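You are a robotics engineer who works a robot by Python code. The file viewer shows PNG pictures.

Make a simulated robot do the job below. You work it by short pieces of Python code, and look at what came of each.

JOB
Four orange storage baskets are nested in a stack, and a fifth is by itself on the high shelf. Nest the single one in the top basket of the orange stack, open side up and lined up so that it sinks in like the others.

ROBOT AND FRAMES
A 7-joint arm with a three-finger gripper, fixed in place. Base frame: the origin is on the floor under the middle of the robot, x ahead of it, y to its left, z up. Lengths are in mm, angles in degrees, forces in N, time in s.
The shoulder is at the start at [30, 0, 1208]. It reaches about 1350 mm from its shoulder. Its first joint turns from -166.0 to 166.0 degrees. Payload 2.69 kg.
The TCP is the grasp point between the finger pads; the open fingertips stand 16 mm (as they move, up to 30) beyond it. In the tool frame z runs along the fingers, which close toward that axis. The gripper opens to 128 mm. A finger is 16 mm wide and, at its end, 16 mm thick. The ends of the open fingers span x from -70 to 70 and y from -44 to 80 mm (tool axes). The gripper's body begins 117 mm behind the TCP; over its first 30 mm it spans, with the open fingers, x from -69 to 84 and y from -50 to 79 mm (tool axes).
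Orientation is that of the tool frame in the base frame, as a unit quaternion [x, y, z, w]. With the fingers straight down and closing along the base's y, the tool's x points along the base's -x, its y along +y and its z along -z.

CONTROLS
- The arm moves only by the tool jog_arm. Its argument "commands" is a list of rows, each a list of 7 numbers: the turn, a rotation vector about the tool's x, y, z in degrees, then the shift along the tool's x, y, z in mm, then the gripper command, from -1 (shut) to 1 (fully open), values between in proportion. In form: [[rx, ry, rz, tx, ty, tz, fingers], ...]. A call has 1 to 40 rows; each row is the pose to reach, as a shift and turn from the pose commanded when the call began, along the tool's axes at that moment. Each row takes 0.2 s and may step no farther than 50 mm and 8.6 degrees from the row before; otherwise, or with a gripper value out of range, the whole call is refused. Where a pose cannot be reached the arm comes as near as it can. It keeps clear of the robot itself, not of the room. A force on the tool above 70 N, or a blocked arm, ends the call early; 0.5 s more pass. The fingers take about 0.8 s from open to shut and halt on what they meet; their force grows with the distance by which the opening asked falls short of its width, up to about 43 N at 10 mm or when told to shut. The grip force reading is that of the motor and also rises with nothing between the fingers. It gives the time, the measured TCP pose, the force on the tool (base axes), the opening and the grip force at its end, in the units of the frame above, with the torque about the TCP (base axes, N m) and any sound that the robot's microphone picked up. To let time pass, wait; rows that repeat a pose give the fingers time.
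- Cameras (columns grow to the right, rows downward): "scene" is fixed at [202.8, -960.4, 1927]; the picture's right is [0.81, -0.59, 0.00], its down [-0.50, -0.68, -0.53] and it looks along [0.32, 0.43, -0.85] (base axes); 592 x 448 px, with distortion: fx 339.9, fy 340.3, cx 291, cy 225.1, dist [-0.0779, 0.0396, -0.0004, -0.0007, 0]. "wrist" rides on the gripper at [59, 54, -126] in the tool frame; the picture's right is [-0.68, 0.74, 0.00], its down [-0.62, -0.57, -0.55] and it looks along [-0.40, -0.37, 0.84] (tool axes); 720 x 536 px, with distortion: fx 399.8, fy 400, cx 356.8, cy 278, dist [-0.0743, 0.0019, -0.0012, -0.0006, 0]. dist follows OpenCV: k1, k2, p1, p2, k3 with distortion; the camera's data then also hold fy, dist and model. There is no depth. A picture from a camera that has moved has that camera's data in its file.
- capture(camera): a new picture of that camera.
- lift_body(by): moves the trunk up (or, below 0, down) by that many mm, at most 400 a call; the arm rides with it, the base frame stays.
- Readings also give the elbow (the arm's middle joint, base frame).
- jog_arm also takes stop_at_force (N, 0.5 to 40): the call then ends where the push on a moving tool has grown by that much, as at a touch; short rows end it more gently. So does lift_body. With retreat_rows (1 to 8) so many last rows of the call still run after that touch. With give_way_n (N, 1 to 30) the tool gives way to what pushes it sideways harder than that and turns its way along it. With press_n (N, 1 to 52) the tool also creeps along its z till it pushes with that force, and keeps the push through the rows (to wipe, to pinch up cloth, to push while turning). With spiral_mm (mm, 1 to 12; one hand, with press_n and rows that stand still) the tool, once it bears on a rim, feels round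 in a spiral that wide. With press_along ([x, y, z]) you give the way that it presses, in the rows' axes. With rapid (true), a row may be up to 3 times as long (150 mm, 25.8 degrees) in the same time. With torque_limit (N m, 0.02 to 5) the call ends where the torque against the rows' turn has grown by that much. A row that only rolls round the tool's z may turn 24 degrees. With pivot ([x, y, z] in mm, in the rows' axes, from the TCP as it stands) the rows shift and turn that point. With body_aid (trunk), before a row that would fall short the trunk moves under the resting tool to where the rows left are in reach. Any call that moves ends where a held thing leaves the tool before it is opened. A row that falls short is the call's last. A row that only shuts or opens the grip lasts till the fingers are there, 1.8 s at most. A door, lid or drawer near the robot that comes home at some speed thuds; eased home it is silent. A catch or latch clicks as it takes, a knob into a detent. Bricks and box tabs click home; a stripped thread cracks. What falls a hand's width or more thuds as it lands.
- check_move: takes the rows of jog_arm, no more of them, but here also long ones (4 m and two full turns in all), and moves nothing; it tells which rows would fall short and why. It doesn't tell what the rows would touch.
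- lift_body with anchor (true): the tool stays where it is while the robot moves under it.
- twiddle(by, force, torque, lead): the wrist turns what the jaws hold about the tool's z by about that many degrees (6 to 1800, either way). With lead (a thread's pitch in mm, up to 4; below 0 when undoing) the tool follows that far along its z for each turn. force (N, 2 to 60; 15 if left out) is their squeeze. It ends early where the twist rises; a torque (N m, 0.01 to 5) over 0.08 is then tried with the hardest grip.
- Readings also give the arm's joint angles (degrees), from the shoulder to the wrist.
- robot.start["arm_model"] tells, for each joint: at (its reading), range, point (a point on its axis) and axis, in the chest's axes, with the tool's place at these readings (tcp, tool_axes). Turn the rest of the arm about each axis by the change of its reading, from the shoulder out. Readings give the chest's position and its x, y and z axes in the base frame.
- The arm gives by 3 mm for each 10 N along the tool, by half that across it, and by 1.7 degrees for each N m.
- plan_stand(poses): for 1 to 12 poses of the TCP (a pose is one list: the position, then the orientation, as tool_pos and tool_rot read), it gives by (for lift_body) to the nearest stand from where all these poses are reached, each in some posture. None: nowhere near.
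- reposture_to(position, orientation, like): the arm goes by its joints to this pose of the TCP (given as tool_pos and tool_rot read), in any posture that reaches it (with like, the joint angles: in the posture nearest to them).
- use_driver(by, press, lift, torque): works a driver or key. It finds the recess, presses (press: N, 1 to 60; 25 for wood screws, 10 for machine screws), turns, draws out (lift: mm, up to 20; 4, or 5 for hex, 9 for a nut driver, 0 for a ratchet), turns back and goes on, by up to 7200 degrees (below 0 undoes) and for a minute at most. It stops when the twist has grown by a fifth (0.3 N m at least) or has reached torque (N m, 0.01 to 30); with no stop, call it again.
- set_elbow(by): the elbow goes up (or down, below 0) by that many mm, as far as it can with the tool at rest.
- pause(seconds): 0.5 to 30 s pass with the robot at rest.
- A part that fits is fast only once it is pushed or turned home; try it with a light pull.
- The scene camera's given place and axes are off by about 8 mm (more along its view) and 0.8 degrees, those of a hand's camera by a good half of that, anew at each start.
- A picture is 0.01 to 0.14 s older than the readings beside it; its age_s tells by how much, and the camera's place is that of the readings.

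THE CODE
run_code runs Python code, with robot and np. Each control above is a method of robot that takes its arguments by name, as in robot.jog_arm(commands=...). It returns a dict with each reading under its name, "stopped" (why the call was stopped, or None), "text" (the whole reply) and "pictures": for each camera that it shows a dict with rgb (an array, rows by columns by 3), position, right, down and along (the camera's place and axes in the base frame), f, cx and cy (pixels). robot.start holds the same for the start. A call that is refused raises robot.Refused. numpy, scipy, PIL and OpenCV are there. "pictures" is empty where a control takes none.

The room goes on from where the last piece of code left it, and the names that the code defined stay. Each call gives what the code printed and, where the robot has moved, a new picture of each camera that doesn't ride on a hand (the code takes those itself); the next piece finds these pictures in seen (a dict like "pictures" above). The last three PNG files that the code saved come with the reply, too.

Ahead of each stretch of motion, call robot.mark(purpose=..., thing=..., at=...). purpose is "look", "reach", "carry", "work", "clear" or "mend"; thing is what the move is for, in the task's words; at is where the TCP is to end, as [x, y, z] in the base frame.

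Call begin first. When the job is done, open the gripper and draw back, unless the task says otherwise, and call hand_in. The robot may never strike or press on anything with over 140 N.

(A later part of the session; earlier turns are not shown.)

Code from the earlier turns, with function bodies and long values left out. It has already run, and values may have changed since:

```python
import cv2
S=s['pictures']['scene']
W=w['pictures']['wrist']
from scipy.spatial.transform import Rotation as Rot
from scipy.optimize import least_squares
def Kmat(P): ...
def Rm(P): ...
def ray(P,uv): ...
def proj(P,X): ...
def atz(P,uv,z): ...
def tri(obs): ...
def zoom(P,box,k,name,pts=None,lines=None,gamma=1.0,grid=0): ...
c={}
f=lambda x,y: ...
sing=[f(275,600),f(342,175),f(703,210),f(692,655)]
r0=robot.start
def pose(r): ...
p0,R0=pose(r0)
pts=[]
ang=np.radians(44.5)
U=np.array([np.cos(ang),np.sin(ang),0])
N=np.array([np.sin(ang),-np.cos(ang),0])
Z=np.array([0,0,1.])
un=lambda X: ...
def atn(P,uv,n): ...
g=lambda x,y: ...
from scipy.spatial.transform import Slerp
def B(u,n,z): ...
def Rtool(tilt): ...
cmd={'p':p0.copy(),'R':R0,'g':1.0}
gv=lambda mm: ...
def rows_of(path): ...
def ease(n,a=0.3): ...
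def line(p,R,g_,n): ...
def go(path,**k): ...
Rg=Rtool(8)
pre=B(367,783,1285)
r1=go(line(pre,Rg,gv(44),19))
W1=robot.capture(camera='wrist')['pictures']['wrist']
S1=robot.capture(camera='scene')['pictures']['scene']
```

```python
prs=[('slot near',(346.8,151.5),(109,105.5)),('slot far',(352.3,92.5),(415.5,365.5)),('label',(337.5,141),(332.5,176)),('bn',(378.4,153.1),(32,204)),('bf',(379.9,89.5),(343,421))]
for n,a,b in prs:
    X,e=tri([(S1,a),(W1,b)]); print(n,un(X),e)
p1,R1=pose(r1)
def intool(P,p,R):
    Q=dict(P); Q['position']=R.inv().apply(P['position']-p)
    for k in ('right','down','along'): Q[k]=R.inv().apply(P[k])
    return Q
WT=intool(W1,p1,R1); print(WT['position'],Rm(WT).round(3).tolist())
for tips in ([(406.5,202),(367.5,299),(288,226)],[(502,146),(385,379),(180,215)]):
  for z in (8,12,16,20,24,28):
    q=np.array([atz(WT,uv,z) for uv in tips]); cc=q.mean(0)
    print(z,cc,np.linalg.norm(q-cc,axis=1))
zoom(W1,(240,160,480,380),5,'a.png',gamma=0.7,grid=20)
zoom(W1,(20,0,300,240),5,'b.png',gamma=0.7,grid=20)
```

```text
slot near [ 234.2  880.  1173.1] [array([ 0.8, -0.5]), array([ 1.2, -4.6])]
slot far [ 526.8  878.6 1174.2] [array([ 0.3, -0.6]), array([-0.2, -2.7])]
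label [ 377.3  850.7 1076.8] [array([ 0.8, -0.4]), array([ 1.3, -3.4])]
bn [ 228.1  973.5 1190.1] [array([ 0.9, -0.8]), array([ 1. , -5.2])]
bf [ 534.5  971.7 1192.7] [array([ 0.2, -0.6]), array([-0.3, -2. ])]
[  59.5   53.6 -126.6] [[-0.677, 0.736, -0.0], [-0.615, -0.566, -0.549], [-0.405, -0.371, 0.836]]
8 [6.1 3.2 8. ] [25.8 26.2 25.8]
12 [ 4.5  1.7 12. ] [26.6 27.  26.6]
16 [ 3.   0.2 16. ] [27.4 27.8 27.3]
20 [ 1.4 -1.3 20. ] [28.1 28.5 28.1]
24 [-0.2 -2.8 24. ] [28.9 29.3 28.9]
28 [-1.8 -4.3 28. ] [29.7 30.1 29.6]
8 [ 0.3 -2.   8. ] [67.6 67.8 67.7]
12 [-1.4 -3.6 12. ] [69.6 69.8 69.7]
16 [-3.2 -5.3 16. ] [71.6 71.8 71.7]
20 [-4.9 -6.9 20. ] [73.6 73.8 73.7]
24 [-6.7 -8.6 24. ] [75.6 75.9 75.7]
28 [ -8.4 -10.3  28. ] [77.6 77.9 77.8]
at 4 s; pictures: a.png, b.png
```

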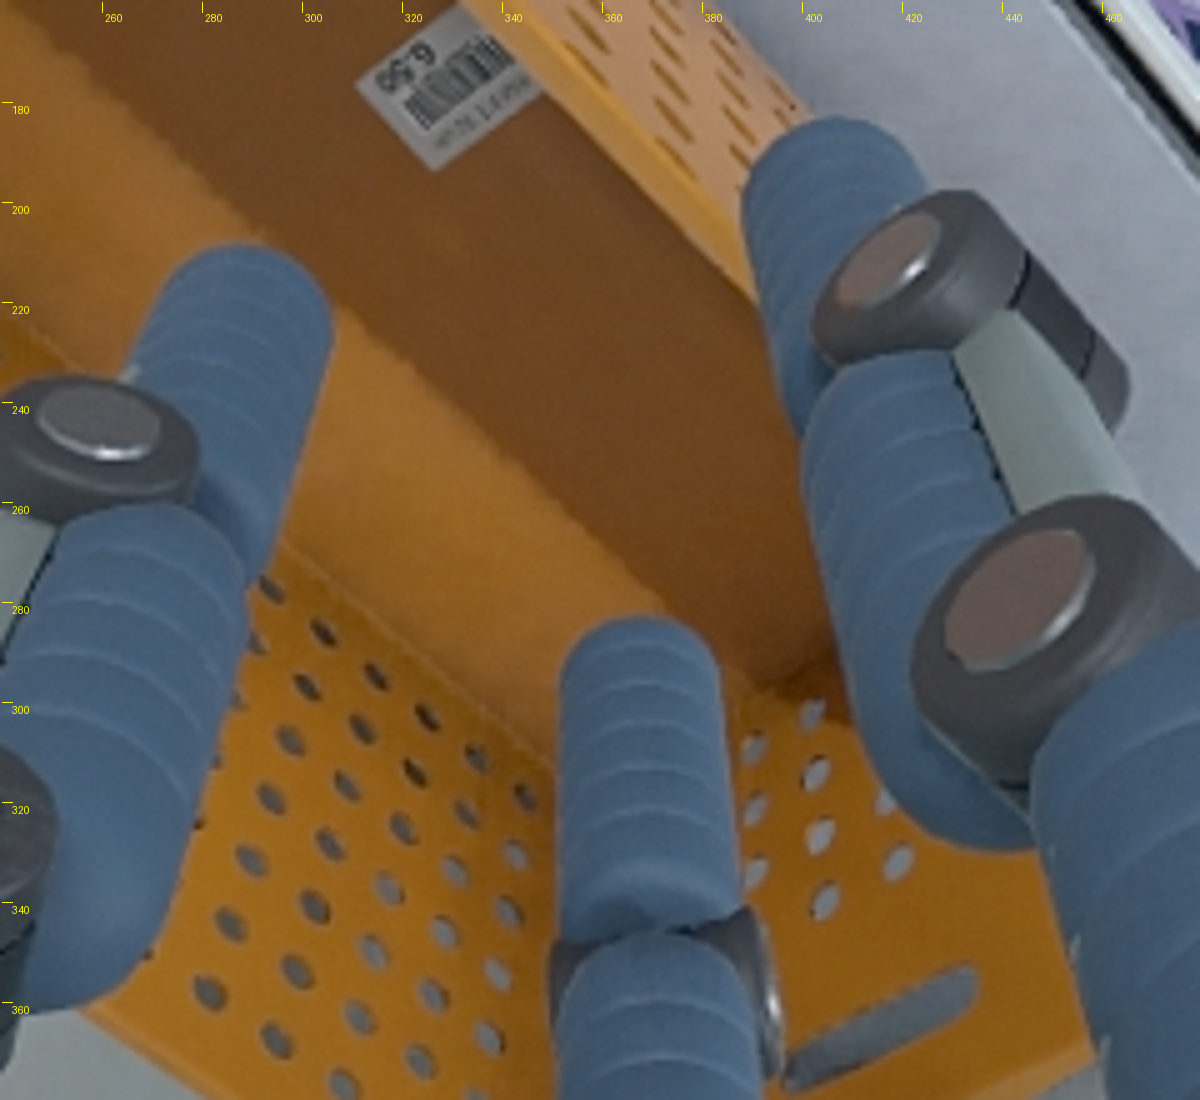

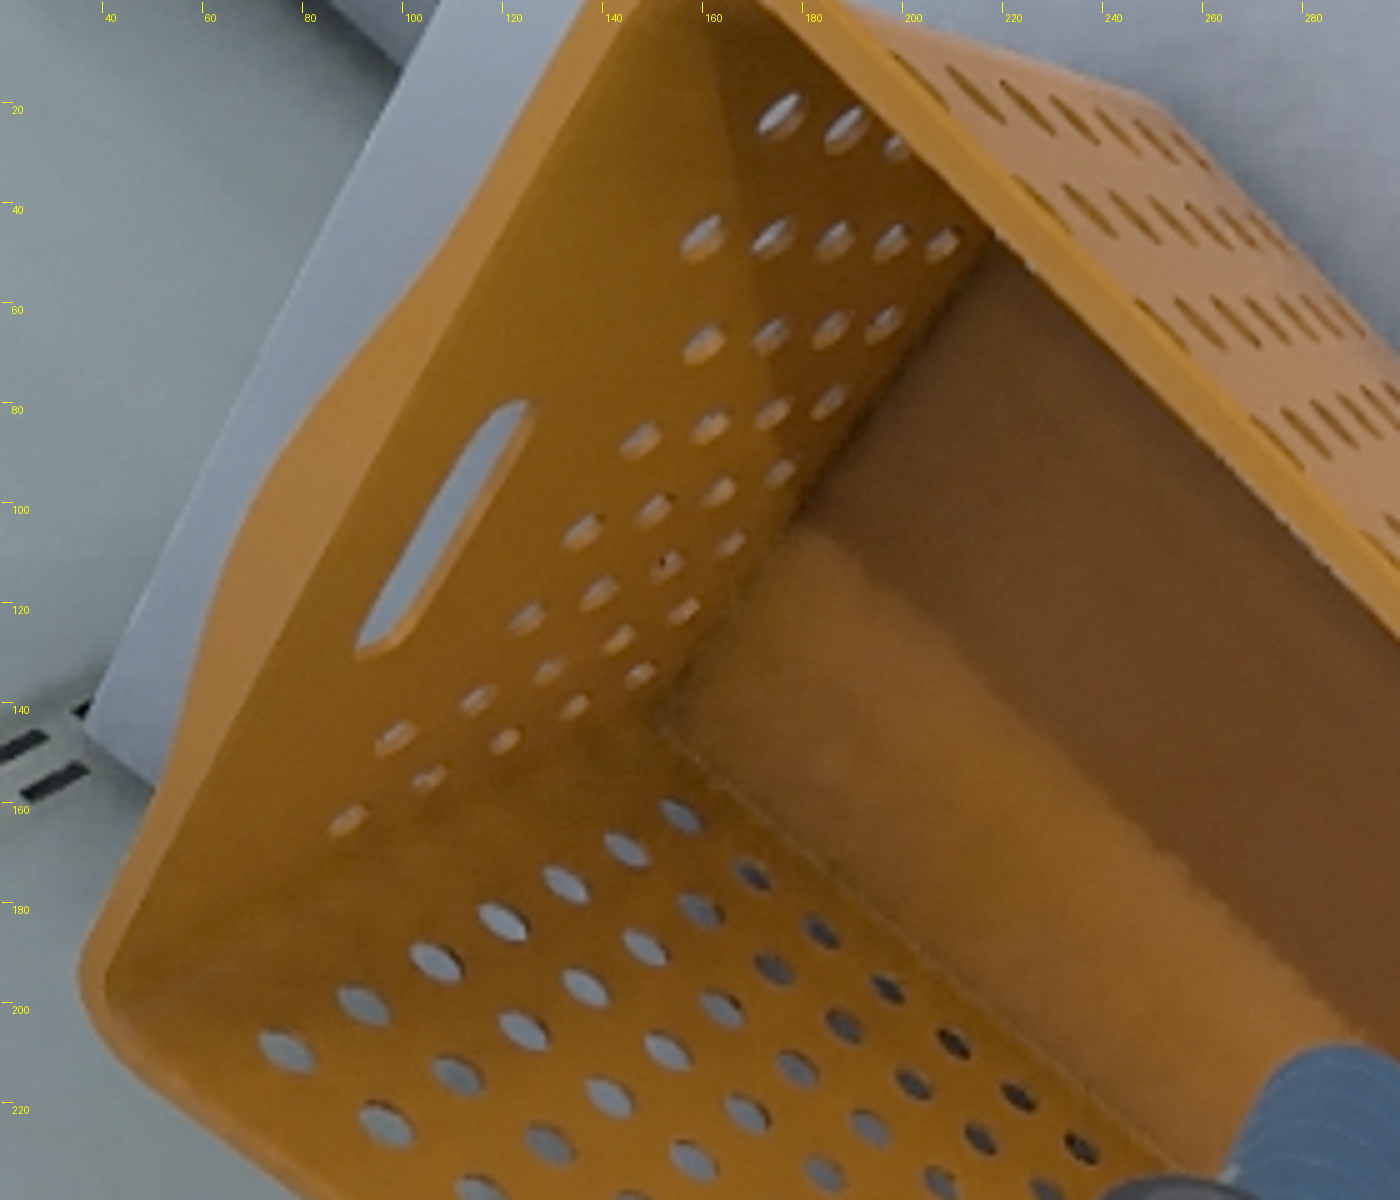

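```python
from scipy.ndimage import map_coordinates, gaussian_filter
def mk(P,pos,M):
    Q=dict(P); Q['position']=pos; Q['right'],Q['down'],Q['along']=M; return Q
def corr(P,e):  # e: shift (camera axes), rotvec deg (camera axes)
    M=Rm(P); return mk(P,P['position']+M.T@e[:3],Rot.from_rotvec(e[3:],degrees=True).as_matrix()@M)
def orange(P):
    a=P['rgb'].astype(float); return a[...,0]-a[...,2]
def edge_pts(P,a,b,n=10,w=4,img=None):
    I=gaussian_filter(orange(P) if img is None else img,0.6); a=np.array(a,float);b=np.array(b,float)
    t=(b-a)/np.linalg.norm(b-a); nn=np.array([-t[1],t[0]]); out=[]; ss=np.arange(-w,w+.01,.1)
    for s in np.linspace(0,1,n):
        q=a+(b-a)*s
        v=np.mean([map_coordinates(I,[(q[1]+k*t[1]+ss*nn[1]),(q[0]+k*t[0]+ss*nn[0])],order=3,mode='nearest') for k in (-1,0,1)],0)
        gr=np.abs(np.gradient(v)); m=np.maximum(gr-0.5*gr.max(),0); out.append(q+nn*(ss@m/m.sum()))
    return np.array(out)
fb=lambda x,y:(260+x/7-.5,240+y/7-.5)
h2=lambda x,y:(x/2-.5,y/2-.5)
zb=lambda x,y:(20+x/5-.5,y/5-.5)
# (camera key, basket, side, kind, points)
E=[]
E+=[('S','st','f','top',edge_pts(S,fb(288,260),fb(196,890),10,3)),('S','st','b','top',edge_pts(S,fb(707,320),fb(667,950),10,3))]
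E+=[('S','st','far','top',edge_pts(S,fb(345,208),fb(385,213),2,3)),('S','st','far','top',edge_pts(S,fb(630,247),fb(670,254),2,3))]
E+=[('S','si','f','top',edge_pts(S,f(330,230),f(283,560),6,2.5)),('S','si','b','top',edge_pts(S,f(702,250),f(693,610),6,3))]
E+=[('S','si','far','top',edge_pts(S,f(375,178),f(410,181),2,3)),('S','si','far','top',edge_pts(S,f(630,203),f(670,207),2,3))]
E+=[('W','st','b','top',edge_pts(W,g(230,797),g(980,821),10,3)),('W','st','near','top',edge_pts(W,g(62,385),g(72,430),3,3)),('W','st','near','top',edge_pts(W,g(140,690),g(155,755),3,3)),('W','st','far','top',edge_pts(W,g(1220,415),g(1215,460),3,3))]
E+=[('W1','si','b','top',edge_pts(W1,h2(120,452),h2(370,626),8,4)),('W1','si','b','top',edge_pts(W1,h2(535,738),h2(660,825),4,4))]
E+=[('W1','si','near','top',edge_pts(W1,zb(575,20),zb(490,170),4,4)),('W1','si','near','top',edge_pts(W1,zb(140,830),zb(95,920),3,4))]
E+=[('W1','si','f','in',np.array([zb(775,15),zb(995,232),zb(1290,527),(240+540/5-.5,160+92/5-.5),(240+750/5-.5,160+297/5-.5)]))]
E+=[('W1','si','f','bot',np.array([zb(835,5),zb(1050,232),zb(1395,580),(240+525/5-.5,160+5/5-.5),(240+738/5-.5,160+222/5-.5)]))]
E+=[('W1','si','near','in',np.array([zb(632,10),zb(370,470),zb(125,920)]))]
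E+=[('W','st','f','in',np.array([g(150,339),g(640,356),g(1100,373)]))]
E+=[('W','st','near','in',np.array([g(78,390),g(170,750)])),('W','st','far','in',np.array([g(1203,430),g(1167,670)]))]
cams={'S':S,'W':W,'W1':W1}
PT=[[('S',a),('W1',b)] for n,a,b in prs[:3]]+[[('S',(331.4,328.4)),('W',(313.5,314.9))],[('S',(303,231.5)),('W',(541,229))],[('S',(373.5,240.5)),('W',(503,352))]]
TIP=[('W',0,90,(502,146)),('W',0,210,(385,379)),('W',0,330,(180,215)),('W1',1,90,(406.5,202)),('W1',1,210,(367.5,299)),('W1',1,330,(288,226)),
     ('S',0,210,(237.2,232.7)),('S',0,330,(189.3,261.2)),('S',1,90,(315.3,98.7)),('S',1,330,(329,104))]
def rimline(side,kind,L,Wd,w,h):
    o=w if kind=='in' else 0; z=-h if kind=='bot' else 0
    if side in 'fb': return np.array([0,(Wd/2-o)*(1 if side=='f' else -1),z]),np.array([1.,0,0])
    return np.array([(L/2-o)*(1 if side=='far' else -1),0,z]),np.array([0,1.,0])
# basket frame: x along U, y toward the robot (-N), z up, origin in the middle of the rim's top
def lineres(P,pts,X,d):
    nrm=np.cross(X-P['position'],d); nrm/=np.linalg.norm(nrm)
    return np.array([ray(P,q)@nrm*P['f'] for q in pts])
def unpack(x):
    return dict(es=x[0:6],ew=x[6:12],st=x[12:16],si=x[16:20],dim=x[20:24],tip=x[24:27],pts=x[27:].reshape(-1,3))
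def bpose(v): return B(*v[:3]),Rot.from_euler('z',44.5+v[3],degrees=True)
def res(x,verbose=False):
    D=unpack(x); C={k:corr(P,D['es'] if k[0]=='S' else D['ew']) for k,P in cams.items()}; r=[]
    r+=list(D['es']/[5,5,9,.5,.5,.5])+list(D['ew']/[3,3,5,.3,.3,.3])+[(D['dim'][2]-5)/2,(D['dim'][3]-3)/2,(D['tip'][0]-9)/1.5,(D['tip'][1]-22)/1.5,(D['tip'][2]-8)/.7]
    for ck,bk,side,kind,pts in E:
        p,R=bpose(D[bk]); X,d=rimline(side,kind,*D['dim']); e=lineres(C[ck],pts,p+R.apply(X),R.apply(d)); r+=list(e/0.4/np.sqrt(max(1,len(pts)/2)))
        if verbose: print(ck,bk,side,kind,e)
    for X,ob in zip(D['pts'],PT):
        for ck,uv in ob:
            e=proj(C[ck],X)[0]-uv; r+=list(e/(0.6 if ck=='S' else 1.2))
            if verbose: print('pt',ck,un(X),e)
    for ck,i,a,uv in TIP:
        p,R=[(p0,R0),(p1,R1)][i]; rr=[64.1,22.1][i]+D['tip'][2]
        e=proj(C[ck],p+R.apply([rr*np.cos(np.radians(a)),rr*np.sin(np.radians(a)),D['tip'][i]]))[0]-uv; r+=list(e/(0.7 if ck=='S' else 1.5))
        if verbose: print('tip',ck,i,a,e)
    return np.array(r)
x0=np.r_[np.zeros(12),[-242,881,984,0],[380,882,1191,0],[306,176,5,3],[9,22,8],np.ravel([tri([(cams[k],uv) for k,uv in ob])[0] for ob in PT])]
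sol=least_squares(res,x0); D=unpack(sol.x); res(sol.x,True)
sd=unpack(np.sqrt(np.diag(np.linalg.inv(sol.jac.T@sol.jac))))
np.set_printoptions(precision=2)
for k in ('es','ew','st','si','dim','tip'): print(k,D[k],'+-',sd[k])
print(sol.cost)
```

```text
S st f top [-0.1 -0.   0.1 -0.2 -0.2 -0.1 -0.  -0.3 -0.2 -0.2]
S st b top [ 0.2  0.2  0.2  0.1 -0.   0.1  0.   0.1  0.1  0. ]
S st far top [0.1 0.1]
S st far top [-0.1  0.1]
S si f top [-0.1  0.  -0.  -0.  -0.  -0.1]
S si b top [ 0.3  0.2  0.1  0.1 -0.1 -0.1]
S si far top [ 0.1 -0.1]
S si far top [-0.  -0.2]
W st b top [-0.2 -0.2 -0.1 -0.3 -0.2 -0.3 -0.3 -0.3 -0.3 -0.2]
W st near top [-0.1 -0.1 -0.2]
W st near top [-0.3 -0.2 -0.2]
W st far top [0.1 0.1 0.1]
W1 si b top [-0.3 -0.3 -0.2 -0.3 -0.2 -0.1 -0.  -0.1]
W1 si b top [0.2 0.2 0.3 0.4]
W1 si near top [0.1 0.  0.1 0.1]
W1 si near top [0.2 0.2 0.2]
W1 si f in [-0.  -0.2 -0.4  0.9 -0.5]
W1 si f bot [-0.   1.2  0.9 -0.7 -1.4]
W1 si near in [-0.1  0.1 -0.8]
W st f in [0.4 0.  0.1]
W st near in [0.3 0.4]
W st far in [-0.1 -0.2]
pt S [ 232.7  876.  1180.5] [ 0.1 -0. ]
pt W1 [ 232.7  876.  1180.5] [ 0.  -0.1]
pt S [ 528.4  874.1 1180.3] [-0.  0.]
pt W1 [ 528.4  874.1 1180.3] [0. 0.]
pt S [ 376.3  846.  1084.4] [ 0.2 -0.1]
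pt W1 [ 376.3  846.  1084.4] [ 0.1 -0.2]
pt S [-224.1  907.1  870. ] [-0.  0.]
pt W [-224.1  907.1  870. ] [0.1 0.1]
pt S [159.  762.4 793.6] [-0.1  0.2]
pt W [159.  762.4 793.6] [0.4 0.2]
pt S [ 158.8 1037.8  804.5] [ 0.  -0.1]
pt W [ 158.8 1037.8  804.5] [-0.2 -0.1]
tip W 0 90 [ 0.7 -0.3]
tip W 0 210 [0.2 0.4]
tip W 0 330 [0.6 0. ]
tip W1 1 90 [-0.5  0.2]
tip W1 1 210 [-0.5 -0.6]
tip W1 1 330 [-1.   0.8]
tip S 0 210 [-0.1  0. ]
tip S 0 330 [-0.1 -0.3]
tip S 1 90 [ 0. -0.]
tip S 1 330 [-0.2 -0.1]
es [ -0.92  -0.2  -12.63  -0.11   0.04   0.36] +- [3.59 3.13 3.13 0.19 0.22 0.15]
ew [ 1.47  0.17 -9.96 -0.14 -0.26 -0.04] +- [0.51 0.82 1.48 0.18 0.14 0.14]
st [-241.63  881.27  983.21    0.38] +- [1.12 2.01 3.07 0.2 ]
si [ 379.68  877.   1199.36    0.51] +- [0.79 0.98 1.77 0.18]
dim [309.4  181.06   4.02   2.43] +- [1.88 0.97 0.21 0.8 ]
tip [ 9.62 22.43  8.08] +- [1.12 1.12 0.4 ]
18.07700087747479
at 4 s; pictures: none, as the robot has not moved
```

```python
ES,EW=D['es'].copy(),D['ew'].copy(); L_,Wd_,w_,h_=D['dim']
psi,Rsi=bpose(D['si']); pst,Rst=bpose(D['st'])
Rg=Rot.from_euler('z',D['si'][3],degrees=True)*Rtool(10)
pg=psi+Rsi.apply([0,Wd_/2-w_,0])-Rg.apply([0,1.3,8.0])
print(pg,un(pg))
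robot.mark(purpose='reach',thing='single orange basket on the high shelf',at=[float(v) for v in pg])
r2=go(line(pg,Rg,gv(44),6))
def snap():
    return corr(robot.capture(camera='wrist')['pictures']['wrist'],EW),corr(robot.capture(camera='scene')['pictures']['scene'],ES)
def rect(L,Wd,z,n=30):
    cs=np.array([[L/2,Wd/2,z],[-L/2,Wd/2,z],[-L/2,-Wd/2,z],[L/2,-Wd/2,z],[L/2,Wd/2,z]])
    return np.concatenate([np.linspace(cs[i],cs[i+1],n) for i in range(4)])
def wire(P,p,R,bottom=True):
    out=[]
    for X in [rect(L_,Wd_,0),rect(L_-2*w_,Wd_-2*w_,0)]+([rect(264,136,-115)] if bottom else []):
        Xw=p+R.apply(X); Xc=(Xw-P['position'])@Rm(P).T
        ok=(Xc[:,2]>10)&(np.hypot(Xc[:,0],Xc[:,1])<1.5*Xc[:,2]); uv=proj(P,Xw)
        out+=[uv[i:i+2] for i in range(0,len(uv)-1) if ok[i] and ok[i+1] and i%2==0]
    return out
W2,S2=snap()
zoom(W2,(0,0,720,536),2,'a.png',gamma=0.7,grid=50,lines=wire(W2,psi,Rsi))
zoom(S2,(280,40,420,200),7,'b.png',gamma=0.7,grid=10,lines=wire(S2,psi,Rsi))
```

```text
[ 824.25 -298.16 1207.46] [ 378.91  790.39 1207.46]
time: 6.0
tool_pos: [823.8, -299.1, 1206.4]
tool_rot: [-0.38, 0.921, -0.08, 0.031]
contact_force: [0.9, 0.1, 0.0]
moment: [0.02, -0.01, 0.01]
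finger_gap: 44.2
grasp_force: 0.0
joint angles: [19.1, 22.0, 19.5, 71.5, -5.5, 58.3, -61.4]
elbow: [333.0, -103.5, 1639.5]
joints allow a turn about the tool's z of: [230.0, -110.0]
trunk travel left (down, up): [-155.0, 195.0]
chest position: [-0.1, -0.2, 1206.8]
chest axes: [[1.0, 0.0003, 0.0], [-0.0003, 1.0, 0.0001], [0.0, -0.0001, 1.0]]
un [ 377.93  790.74 1206.4 ] cmd [ 378.91  790.39 1207.46] rot err [-0.04  0.26 -0.18]
at 6 s; pictures: scene, a.png, b.png
```

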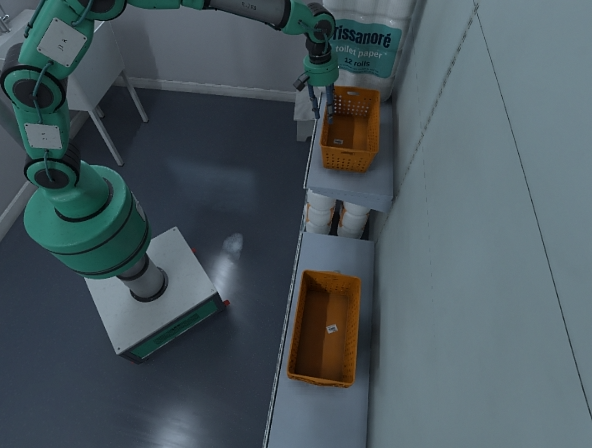

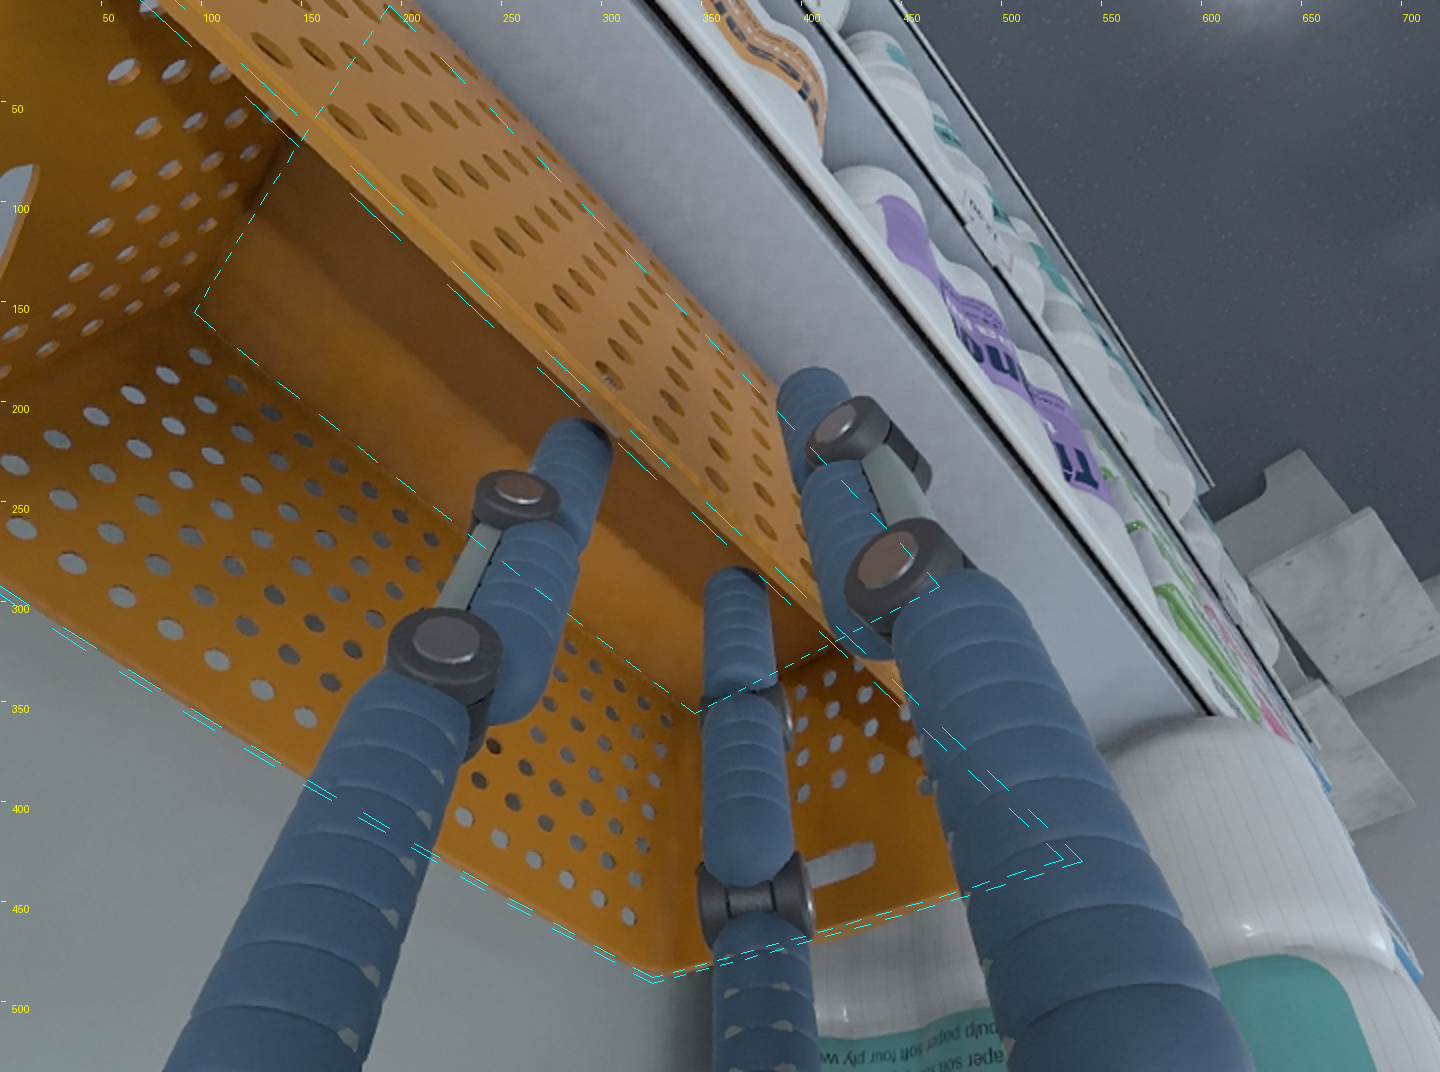

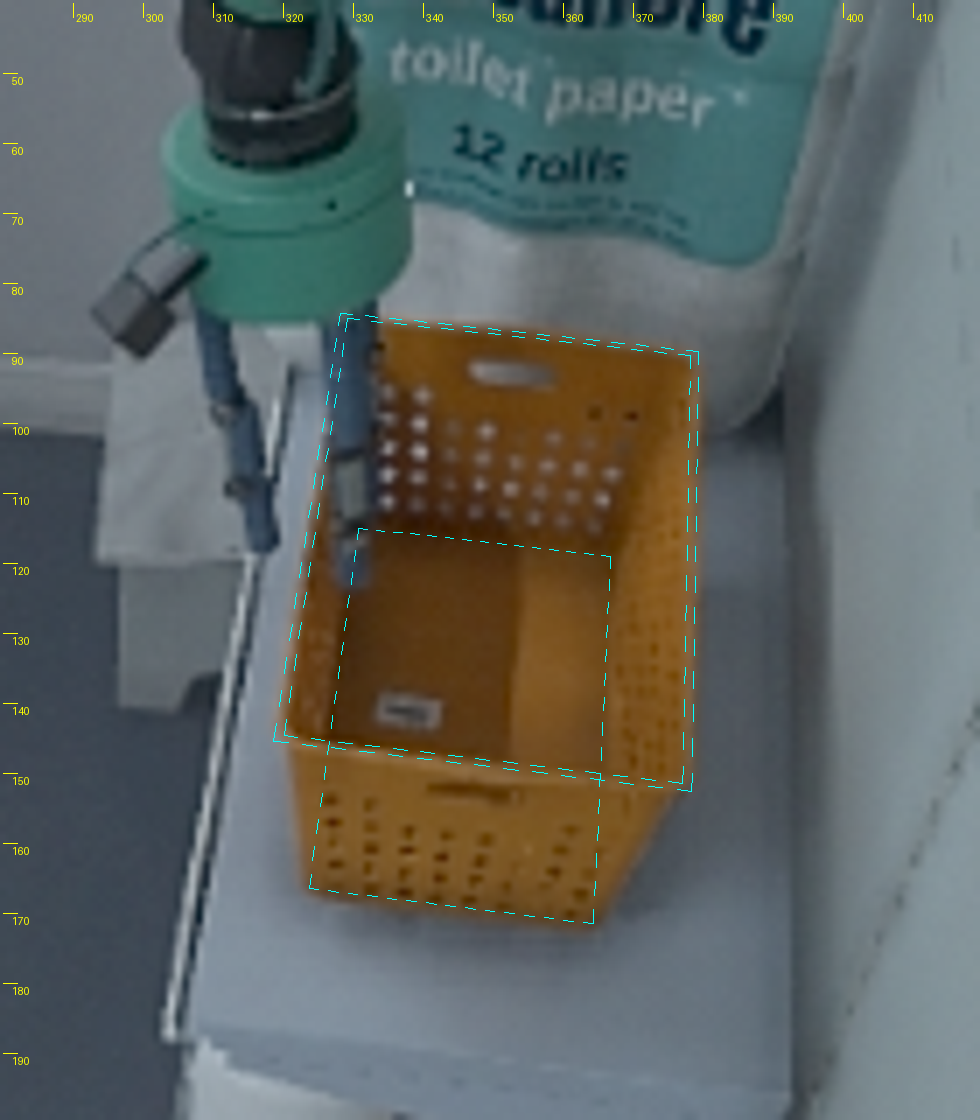

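```python
p2,R2=pose(r2)
W2r=robot.capture(camera='wrist')['pictures']['wrist']; cams['W2']=W2r
def holes(P,amin=12,amax=400):
    a=P['rgb'].astype(float); s=(a[...,0]-a[...,2])/(a[...,0]+a[...,2]+1)
    m=(s<0.55).astype(np.uint8); n,lab,st,ce=cv2.connectedComponentsWithStats(m,connectivity=4)
    return np.array([ce[i] for i in range(1,n) if amin<st[i,4]<amax and st[i,0]>0 and st[i,1]>0])
TAP=np.tan(np.radians(9.6))
def hit_inner(P,uv,p,R):
    o=R.inv().apply(P['position']-p); d=R.inv().apply(ray(P,uv)); best=None
    for nm,nv,off in [('b',[0,-1,-TAP],Wd_/2-3),('near',[-1,0,-TAP],L_/2-3),('far',[1,0,-TAP],L_/2-3)]:
        nv=np.array(nv,float)
        if d@nv<=0: continue
        t=(off-o@nv)/(d@nv)
        if best is None or t<best[0]: best=(t,nm,o+t*d)
    if best is None: return None
    e=o+d*(-o[2]/d[2])
    if abs(e[0])<L_/2-6 and abs(e[1])<Wd_/2-8 and -108<best[2][2]<-8: return best[1:]
H1,H2=holes(W1),holes(W2r); W1c=corr(W1,EW); M=[]
for uv in H2:
    hh=hit_inner(W2,uv,psi,Rsi)
    if hh is None: continue
    q=proj(W1c,psi+Rsi.apply(hh[1]))[0]; dd=np.linalg.norm(H1-q,axis=1)
    if dd.min()<4: M.append((hh[0],hh[1],H1[dd.argmin()],uv,H1[dd.argmin()]-q))
print(len(M)); 
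for m in M[::5]: print(m)
PT0=PT[:6]; PT=PT0+[[('W1',tuple(m[2])),('W2',tuple(m[3]))] for m in M[::4]]
zoom(W2,(100,0,420,300),4,'a.png',gamma=0.7,grid=20)
zoom(W2,(0,0,720,536),2,'b.png',gamma=0.7,pts=[m[3] for m in M])
```

```text
94
('near', array([-145.52,   47.82,  -36.53]), array([160.  ,  46.52]), array([61.01, 34.8 ]), array([-1.62,  2.37]))
('near', array([-135.75,   14.58,  -94.33]), array([185.8,  79.2]), array([124.35,  75.54]), array([-2.13,  2.63]))
('near', array([-138.14,   -1.62,  -80.16]), array([163.67,  97.47]), array([94.41, 99.41]), array([-1.83,  2.92]))
('near', array([-143.02,  -38.32,  -51.32]), array([114.33, 139.33]), array([ 30.7 , 154.94]), array([-1.95,  2.71]))
('b', array([-123.23,  -75.03,  -73.9 ]), array([132.75, 176.5 ]), array([ 66.48, 197.24]), array([-0.95,  2.22]))
('b', array([-91.43, -72.64, -88.07]), array([174.53, 193.84]), array([120.84, 216.16]), array([-0.17,  2.8 ]))
('b', array([-76.36, -72.65, -88.  ]), array([188.19, 205.35]), array([138.85, 230.23]), array([-0.62,  2.64]))
('b', array([-113.52,  -82.2 ,  -31.51]), array([111., 215.]), array([ 31.27, 249.19]), array([-0.27,  2.59]))
('b', array([-115.11,  -84.62,  -17.23]), array([ 96.78, 224.94]), array([ 10.59, 263.83]), array([-0.4 ,  2.46]))
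('b', array([-31.07, -72.68, -87.82]), array([228.68, 238.32]), array([190.07, 269.78]), array([-0.54,  2.36]))
('b', array([-31.43, -75.07, -73.69]), array([221.73, 247.67]), array([179.66, 282.87]), array([-0.26,  2.09]))
('b', array([-32.22, -79.83, -45.52]), array([205.74, 268.59]), array([156.94, 311.51]), array([-0.62,  2.24]))
('b', array([-16.92, -82.22, -31.39]), array([213.2, 291.8]), array([164.4 , 340.61]), array([-0.05,  2.68]))
('b', array([ 75.66, -75.08, -73.64]), array([308.76, 317.  ]), array([287.61, 361.56]), array([0.21, 2.73]))
('b', array([ 77.23, -77.47, -59.47]), array([305.65, 328.88]), array([282.8 , 377.26]), array([0.31, 2.64]))
('far', array([142.66,  10.76, -53.43]), array([419.12, 332.14]), array([418.97, 388.85]), array([0.32, 2.96]))
('b', array([ 64.22, -82.27, -31.12]), array([285.37, 344.7 ]), array([256.23, 400.81]), array([-0.11,  2.28]))
('b', array([ 65.13, -84.69, -16.81]), array([280.62, 358.18]), array([249.32, 418.94]), array([-0.21,  2.27]))
('b', array([ 97.95, -84.71, -16.66]), array([307.68, 377.26]), array([282.74, 439.35]), array([0.08, 2.4 ]))
at 6 s; pictures: a.png, b.png
```

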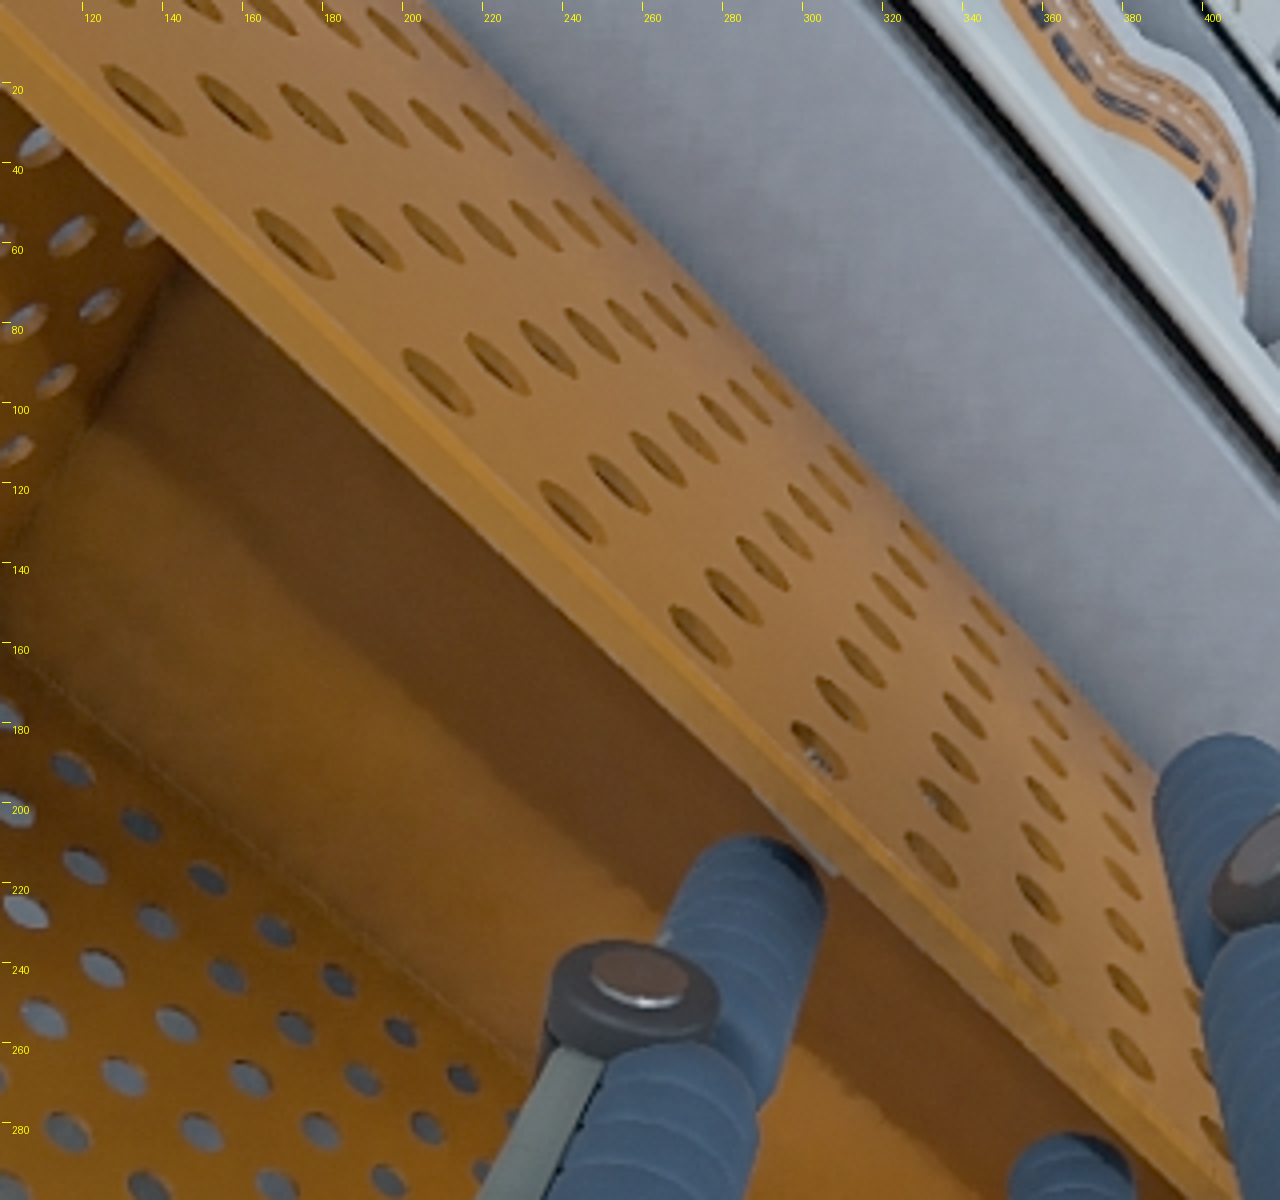

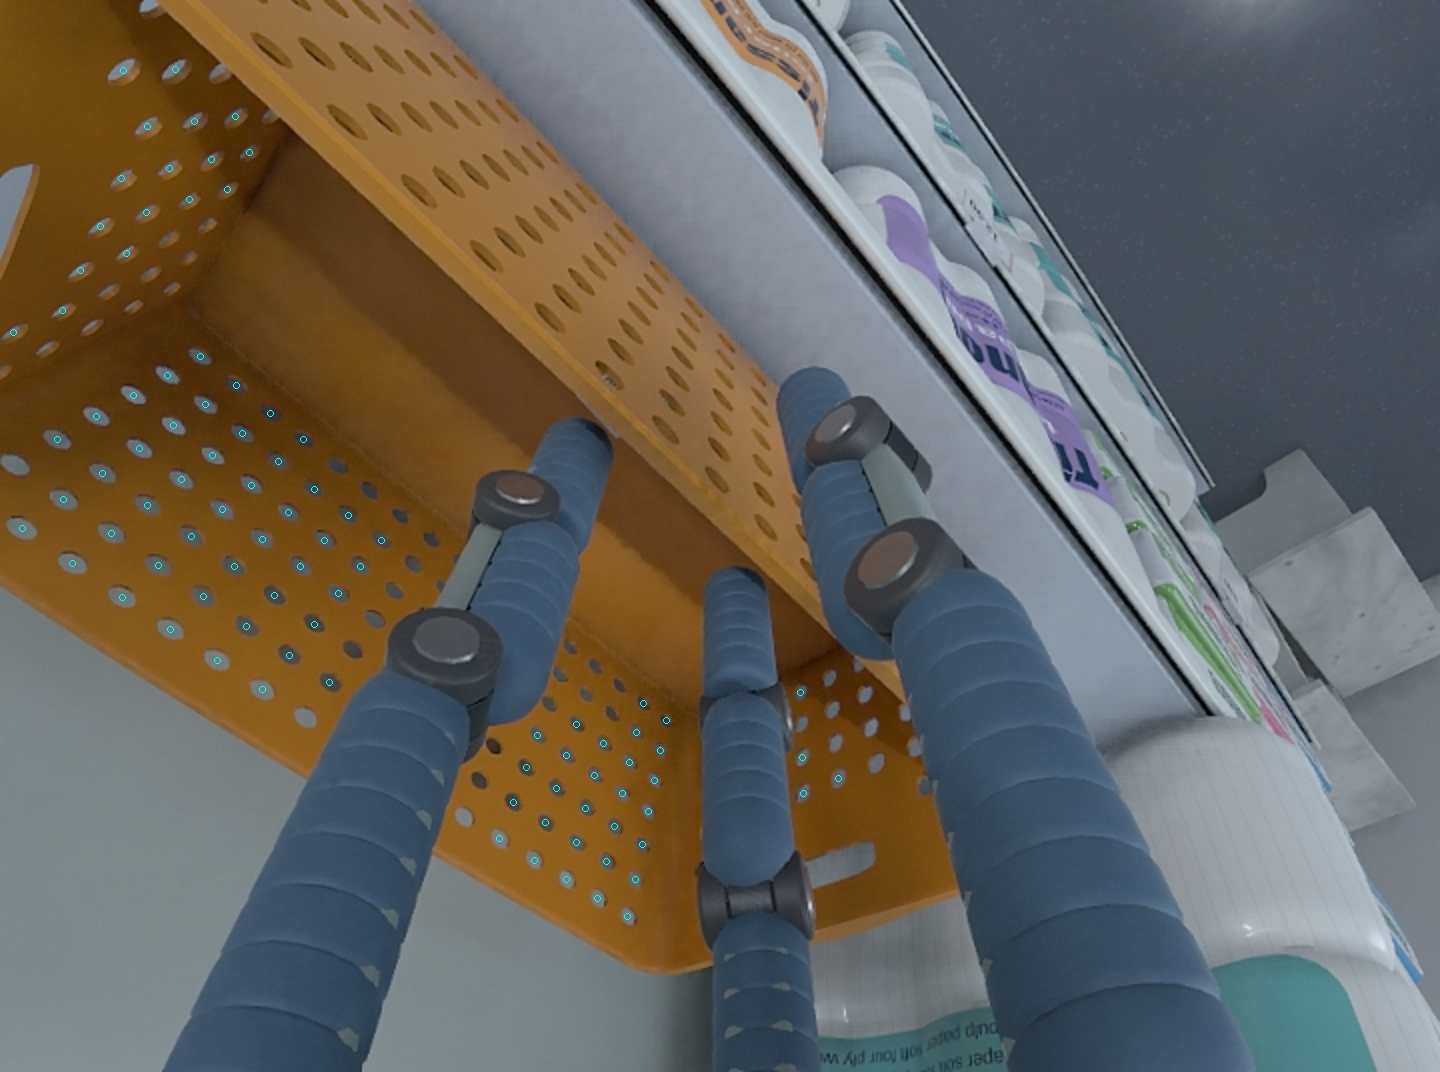

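```python
HM=[hit_inner(W2,uv,psi,Rsi) for uv in H2]; HM=np.array([h[1] for h in HM if h is not None])
r3=go([(cmd['p'],cmd['R'],-1.0)])
W3,S3=snap()
zoom(W3,(0,0,720,536),2,'a.png',gamma=0.7,grid=50,lines=wire(W3,psi,Rsi),pts=proj(W3,psi+Rsi.apply(HM)))
zoom(S3,(280,40,420,200),7,'b.png',gamma=0.7,grid=10,lines=wire(S3,psi,Rsi))
```

```text
time: 7.6
tool_pos: [824.2, -299.2, 1206.1]
tool_rot: [-0.38, 0.921, -0.08, 0.031]
contact_force: [0.2, -0.4, -0.6]
mean force: [0.16, 0.05, 0.16]
moment: [0.11, -0.02, 0.03]
finger_gap: 11.7
grasp_force: 42.7
joint angles: [19.1, 22.1, 19.5, 71.4, -5.4, 58.4, -61.5]
elbow: [333.7, -106.4, 1638.2]
joints allow a turn about the tool's z of: [230.0, -110.0]
trunk travel left (down, up): [-155.0, 195.0]
chest position: [0.1, -0.2, 1206.8]
chest axes: [[1.0, 0.0003, -0.0002], [-0.0003, 1.0, 0.0], [0.0002, 0.0, 1.0]]
un [ 378.15  791.09 1206.1 ] cmd [ 378.91  790.39 1207.46] rot err [-0.04  0.26 -0.18]
at 8 s; pictures: scene, a.png, b.png
```

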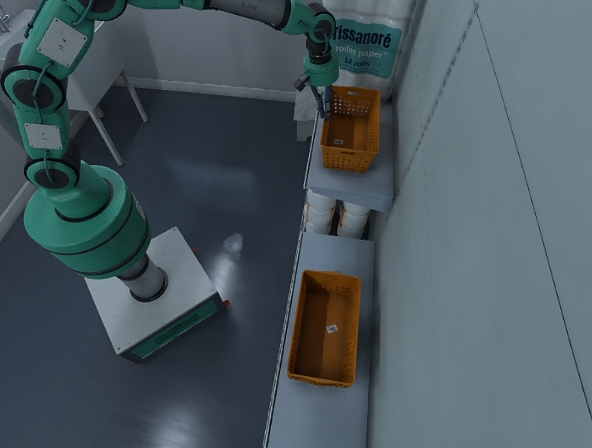

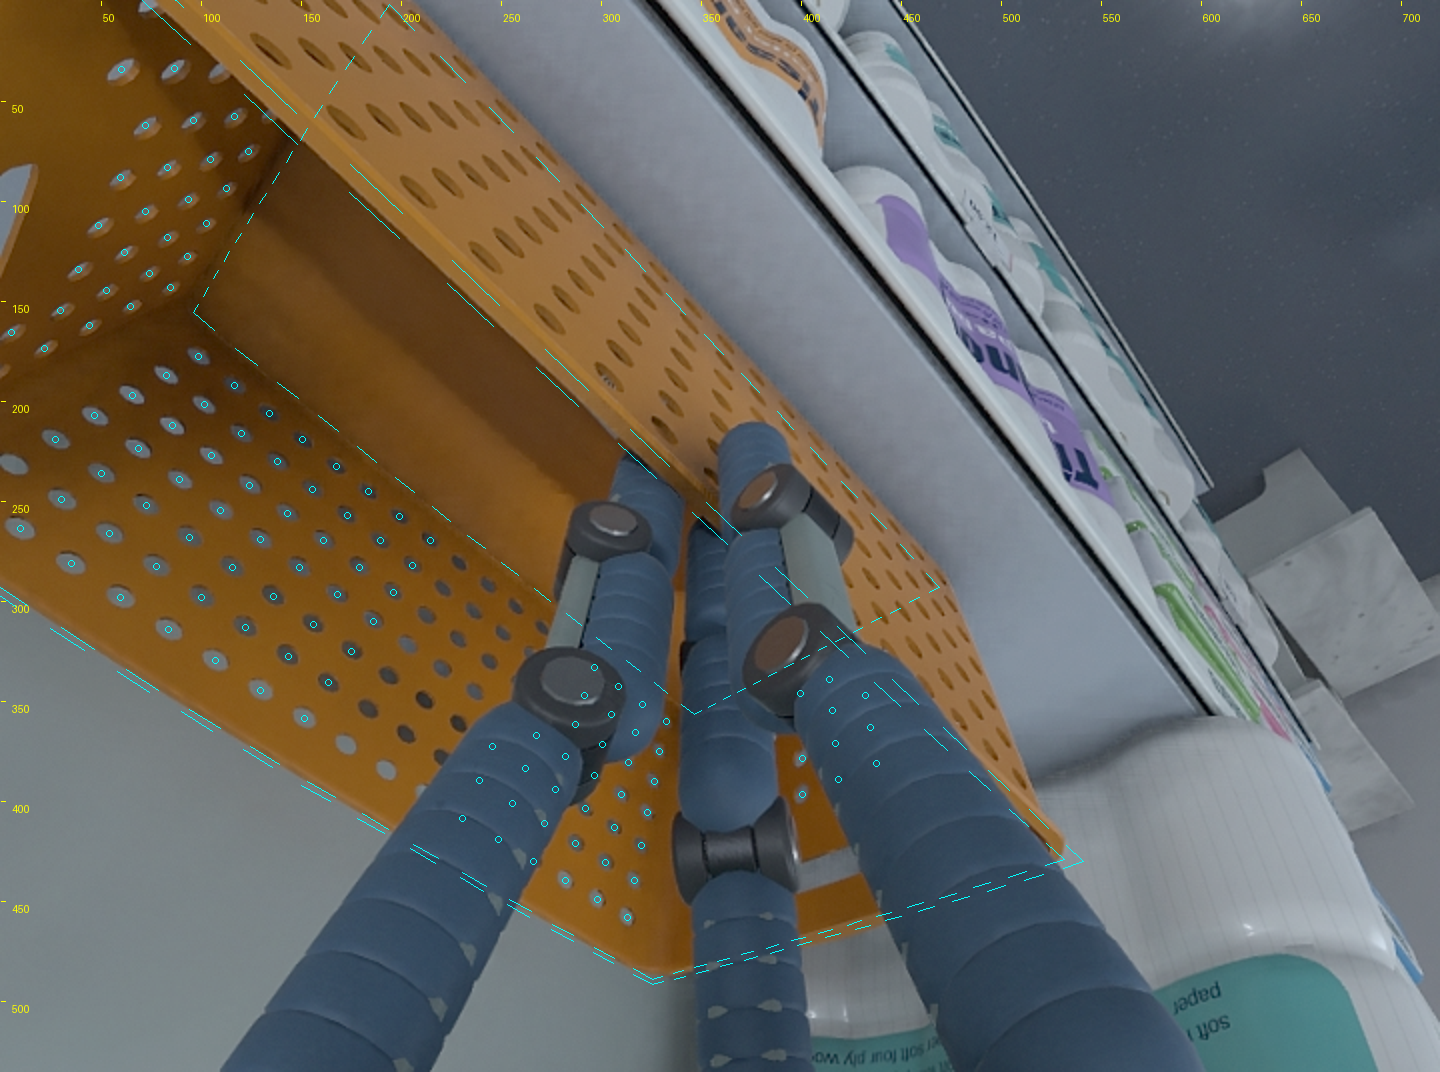

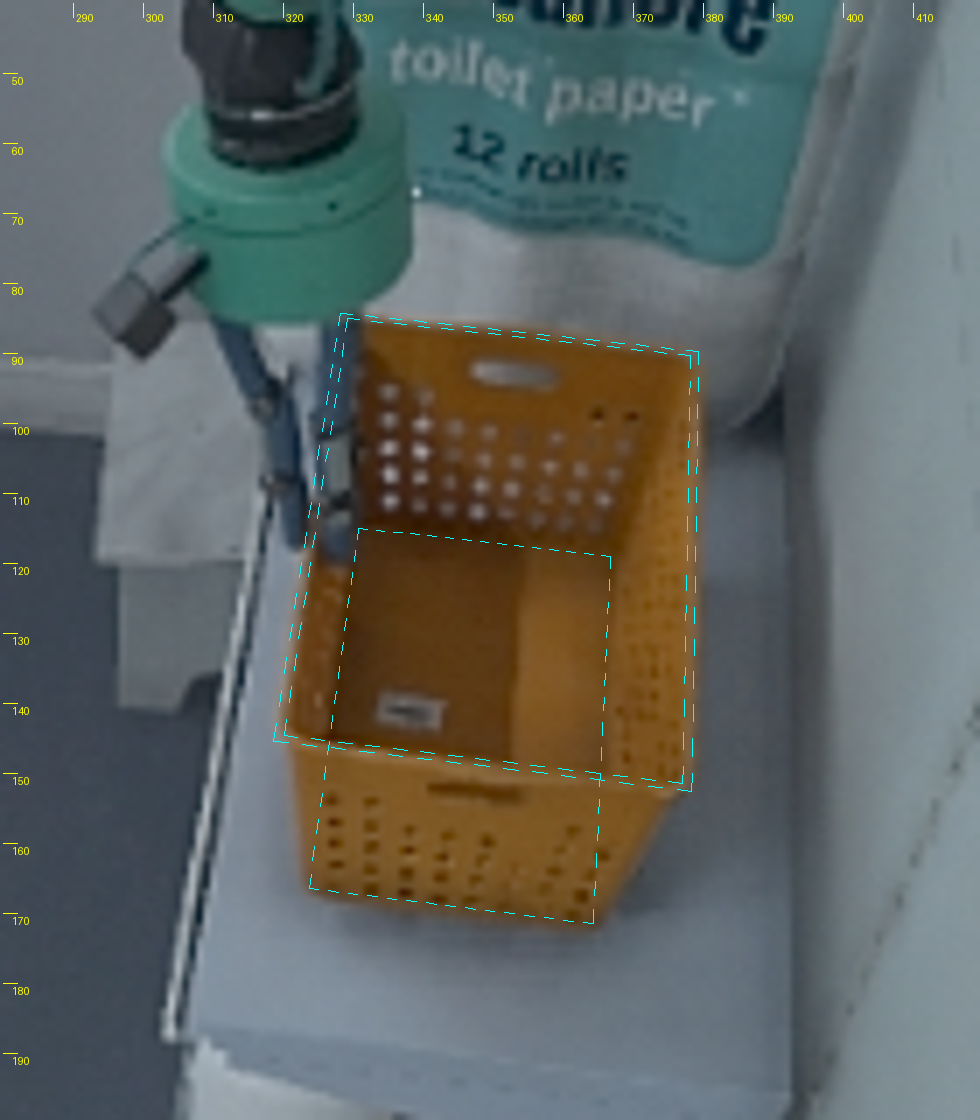

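```python
p3,R3=pose(r3)
pend=pst+Z*21+Rst.apply(Rsi.inv().apply(p3-psi))
robot.mark(purpose='carry',thing='single orange basket',at=[float(v) for v in pend])
r4=go(line(cmd['p']+Z*48-U*10,cmd['R'],-1.0,5))
p4,R4=pose(r4)
W4,S4=snap()
def track(P,p,R,verbose=True):
    H=holes(P); x=np.zeros(6)
    for thr in (8,6,4,2.5,2):
        def pr(x): return proj(P,p+x[:3]+(Rot.from_rotvec(x[3:],degrees=True)*R).apply(HM))
        q=pr(x); dd=np.linalg.norm(q[:,None]-H[None],axis=2); j=dd.argmin(1); ok=dd.min(1)<thr
        s=least_squares(lambda x:(pr(x)[ok]-H[j[ok]]).ravel(),x,loss='soft_l1'); x=s.x
    pn,Rn=p+x[:3],Rot.from_rotvec(x[3:],degrees=True)*R
    if verbose: print('holes',ok.sum(),'rms',np.sqrt(np.mean(s.fun**2)),'pos',un(pn),'rot vs stack',(Rst.inv()*Rn).as_rotvec(degrees=True))
    return pn,Rn
pb3,Rb3=track(W3,psi,Rsi)
inh=(R3.inv().apply(pb3-p3),R3.inv()*Rb3)
pb4,Rb4=track(W4,p4+R4.apply(inh[0]),R4*inh[1])
zoom(W4,(0,0,720,536),2,'a.png',gamma=0.7,grid=50,lines=wire(W4,pb4,Rb4),pts=proj(W4,pb4+Rb4.apply(HM)))
zoom(S4,(280,40,420,200),7,'b.png',gamma=0.7,grid=10,lines=wire(S4,pb4,Rb4))
```

```text
time: 9.0
tool_pos: [816.8, -306.5, 1254.8]
tool_rot: [-0.38, 0.921, -0.079, 0.03]
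contact_force: [0.5, -1.1, -1.4]
moment: [0.09, 0.06, -0.03]
finger_gap: 11.7
grasp_force: 43.1
joint angles: [19.8, 21.0, 17.6, 70.2, -5.0, 62.6, -62.7]
elbow: [316.5, -104.6, 1650.8]
joints allow a turn about the tool's z of: [230.0, -100.0]
trunk travel left (down, up): [-155.0, 195.0]
chest position: [-0.0, -0.2, 1206.8]
chest axes: [[1.0, 0.0003, -0.0001], [-0.0003, 1.0, 0.0], [0.0001, 0.0, 1.0]]
un [ 367.75  791.11 1254.8 ] cmd [ 368.91  790.39 1255.46] rot err [ 0.02  0.41 -0.19]
holes 91 rms 0.16097852800423823 pos [ 379.73  877.62 1198.99] rot vs stack [0.05 0.03 0.03]
holes 91 rms 0.15863449333426966 pos [ 367.58  877.63 1249.4 ] rot vs stack [ 0.26 -0.01 -0.08]
at 9 s; pictures: scene, a.png, b.png
```

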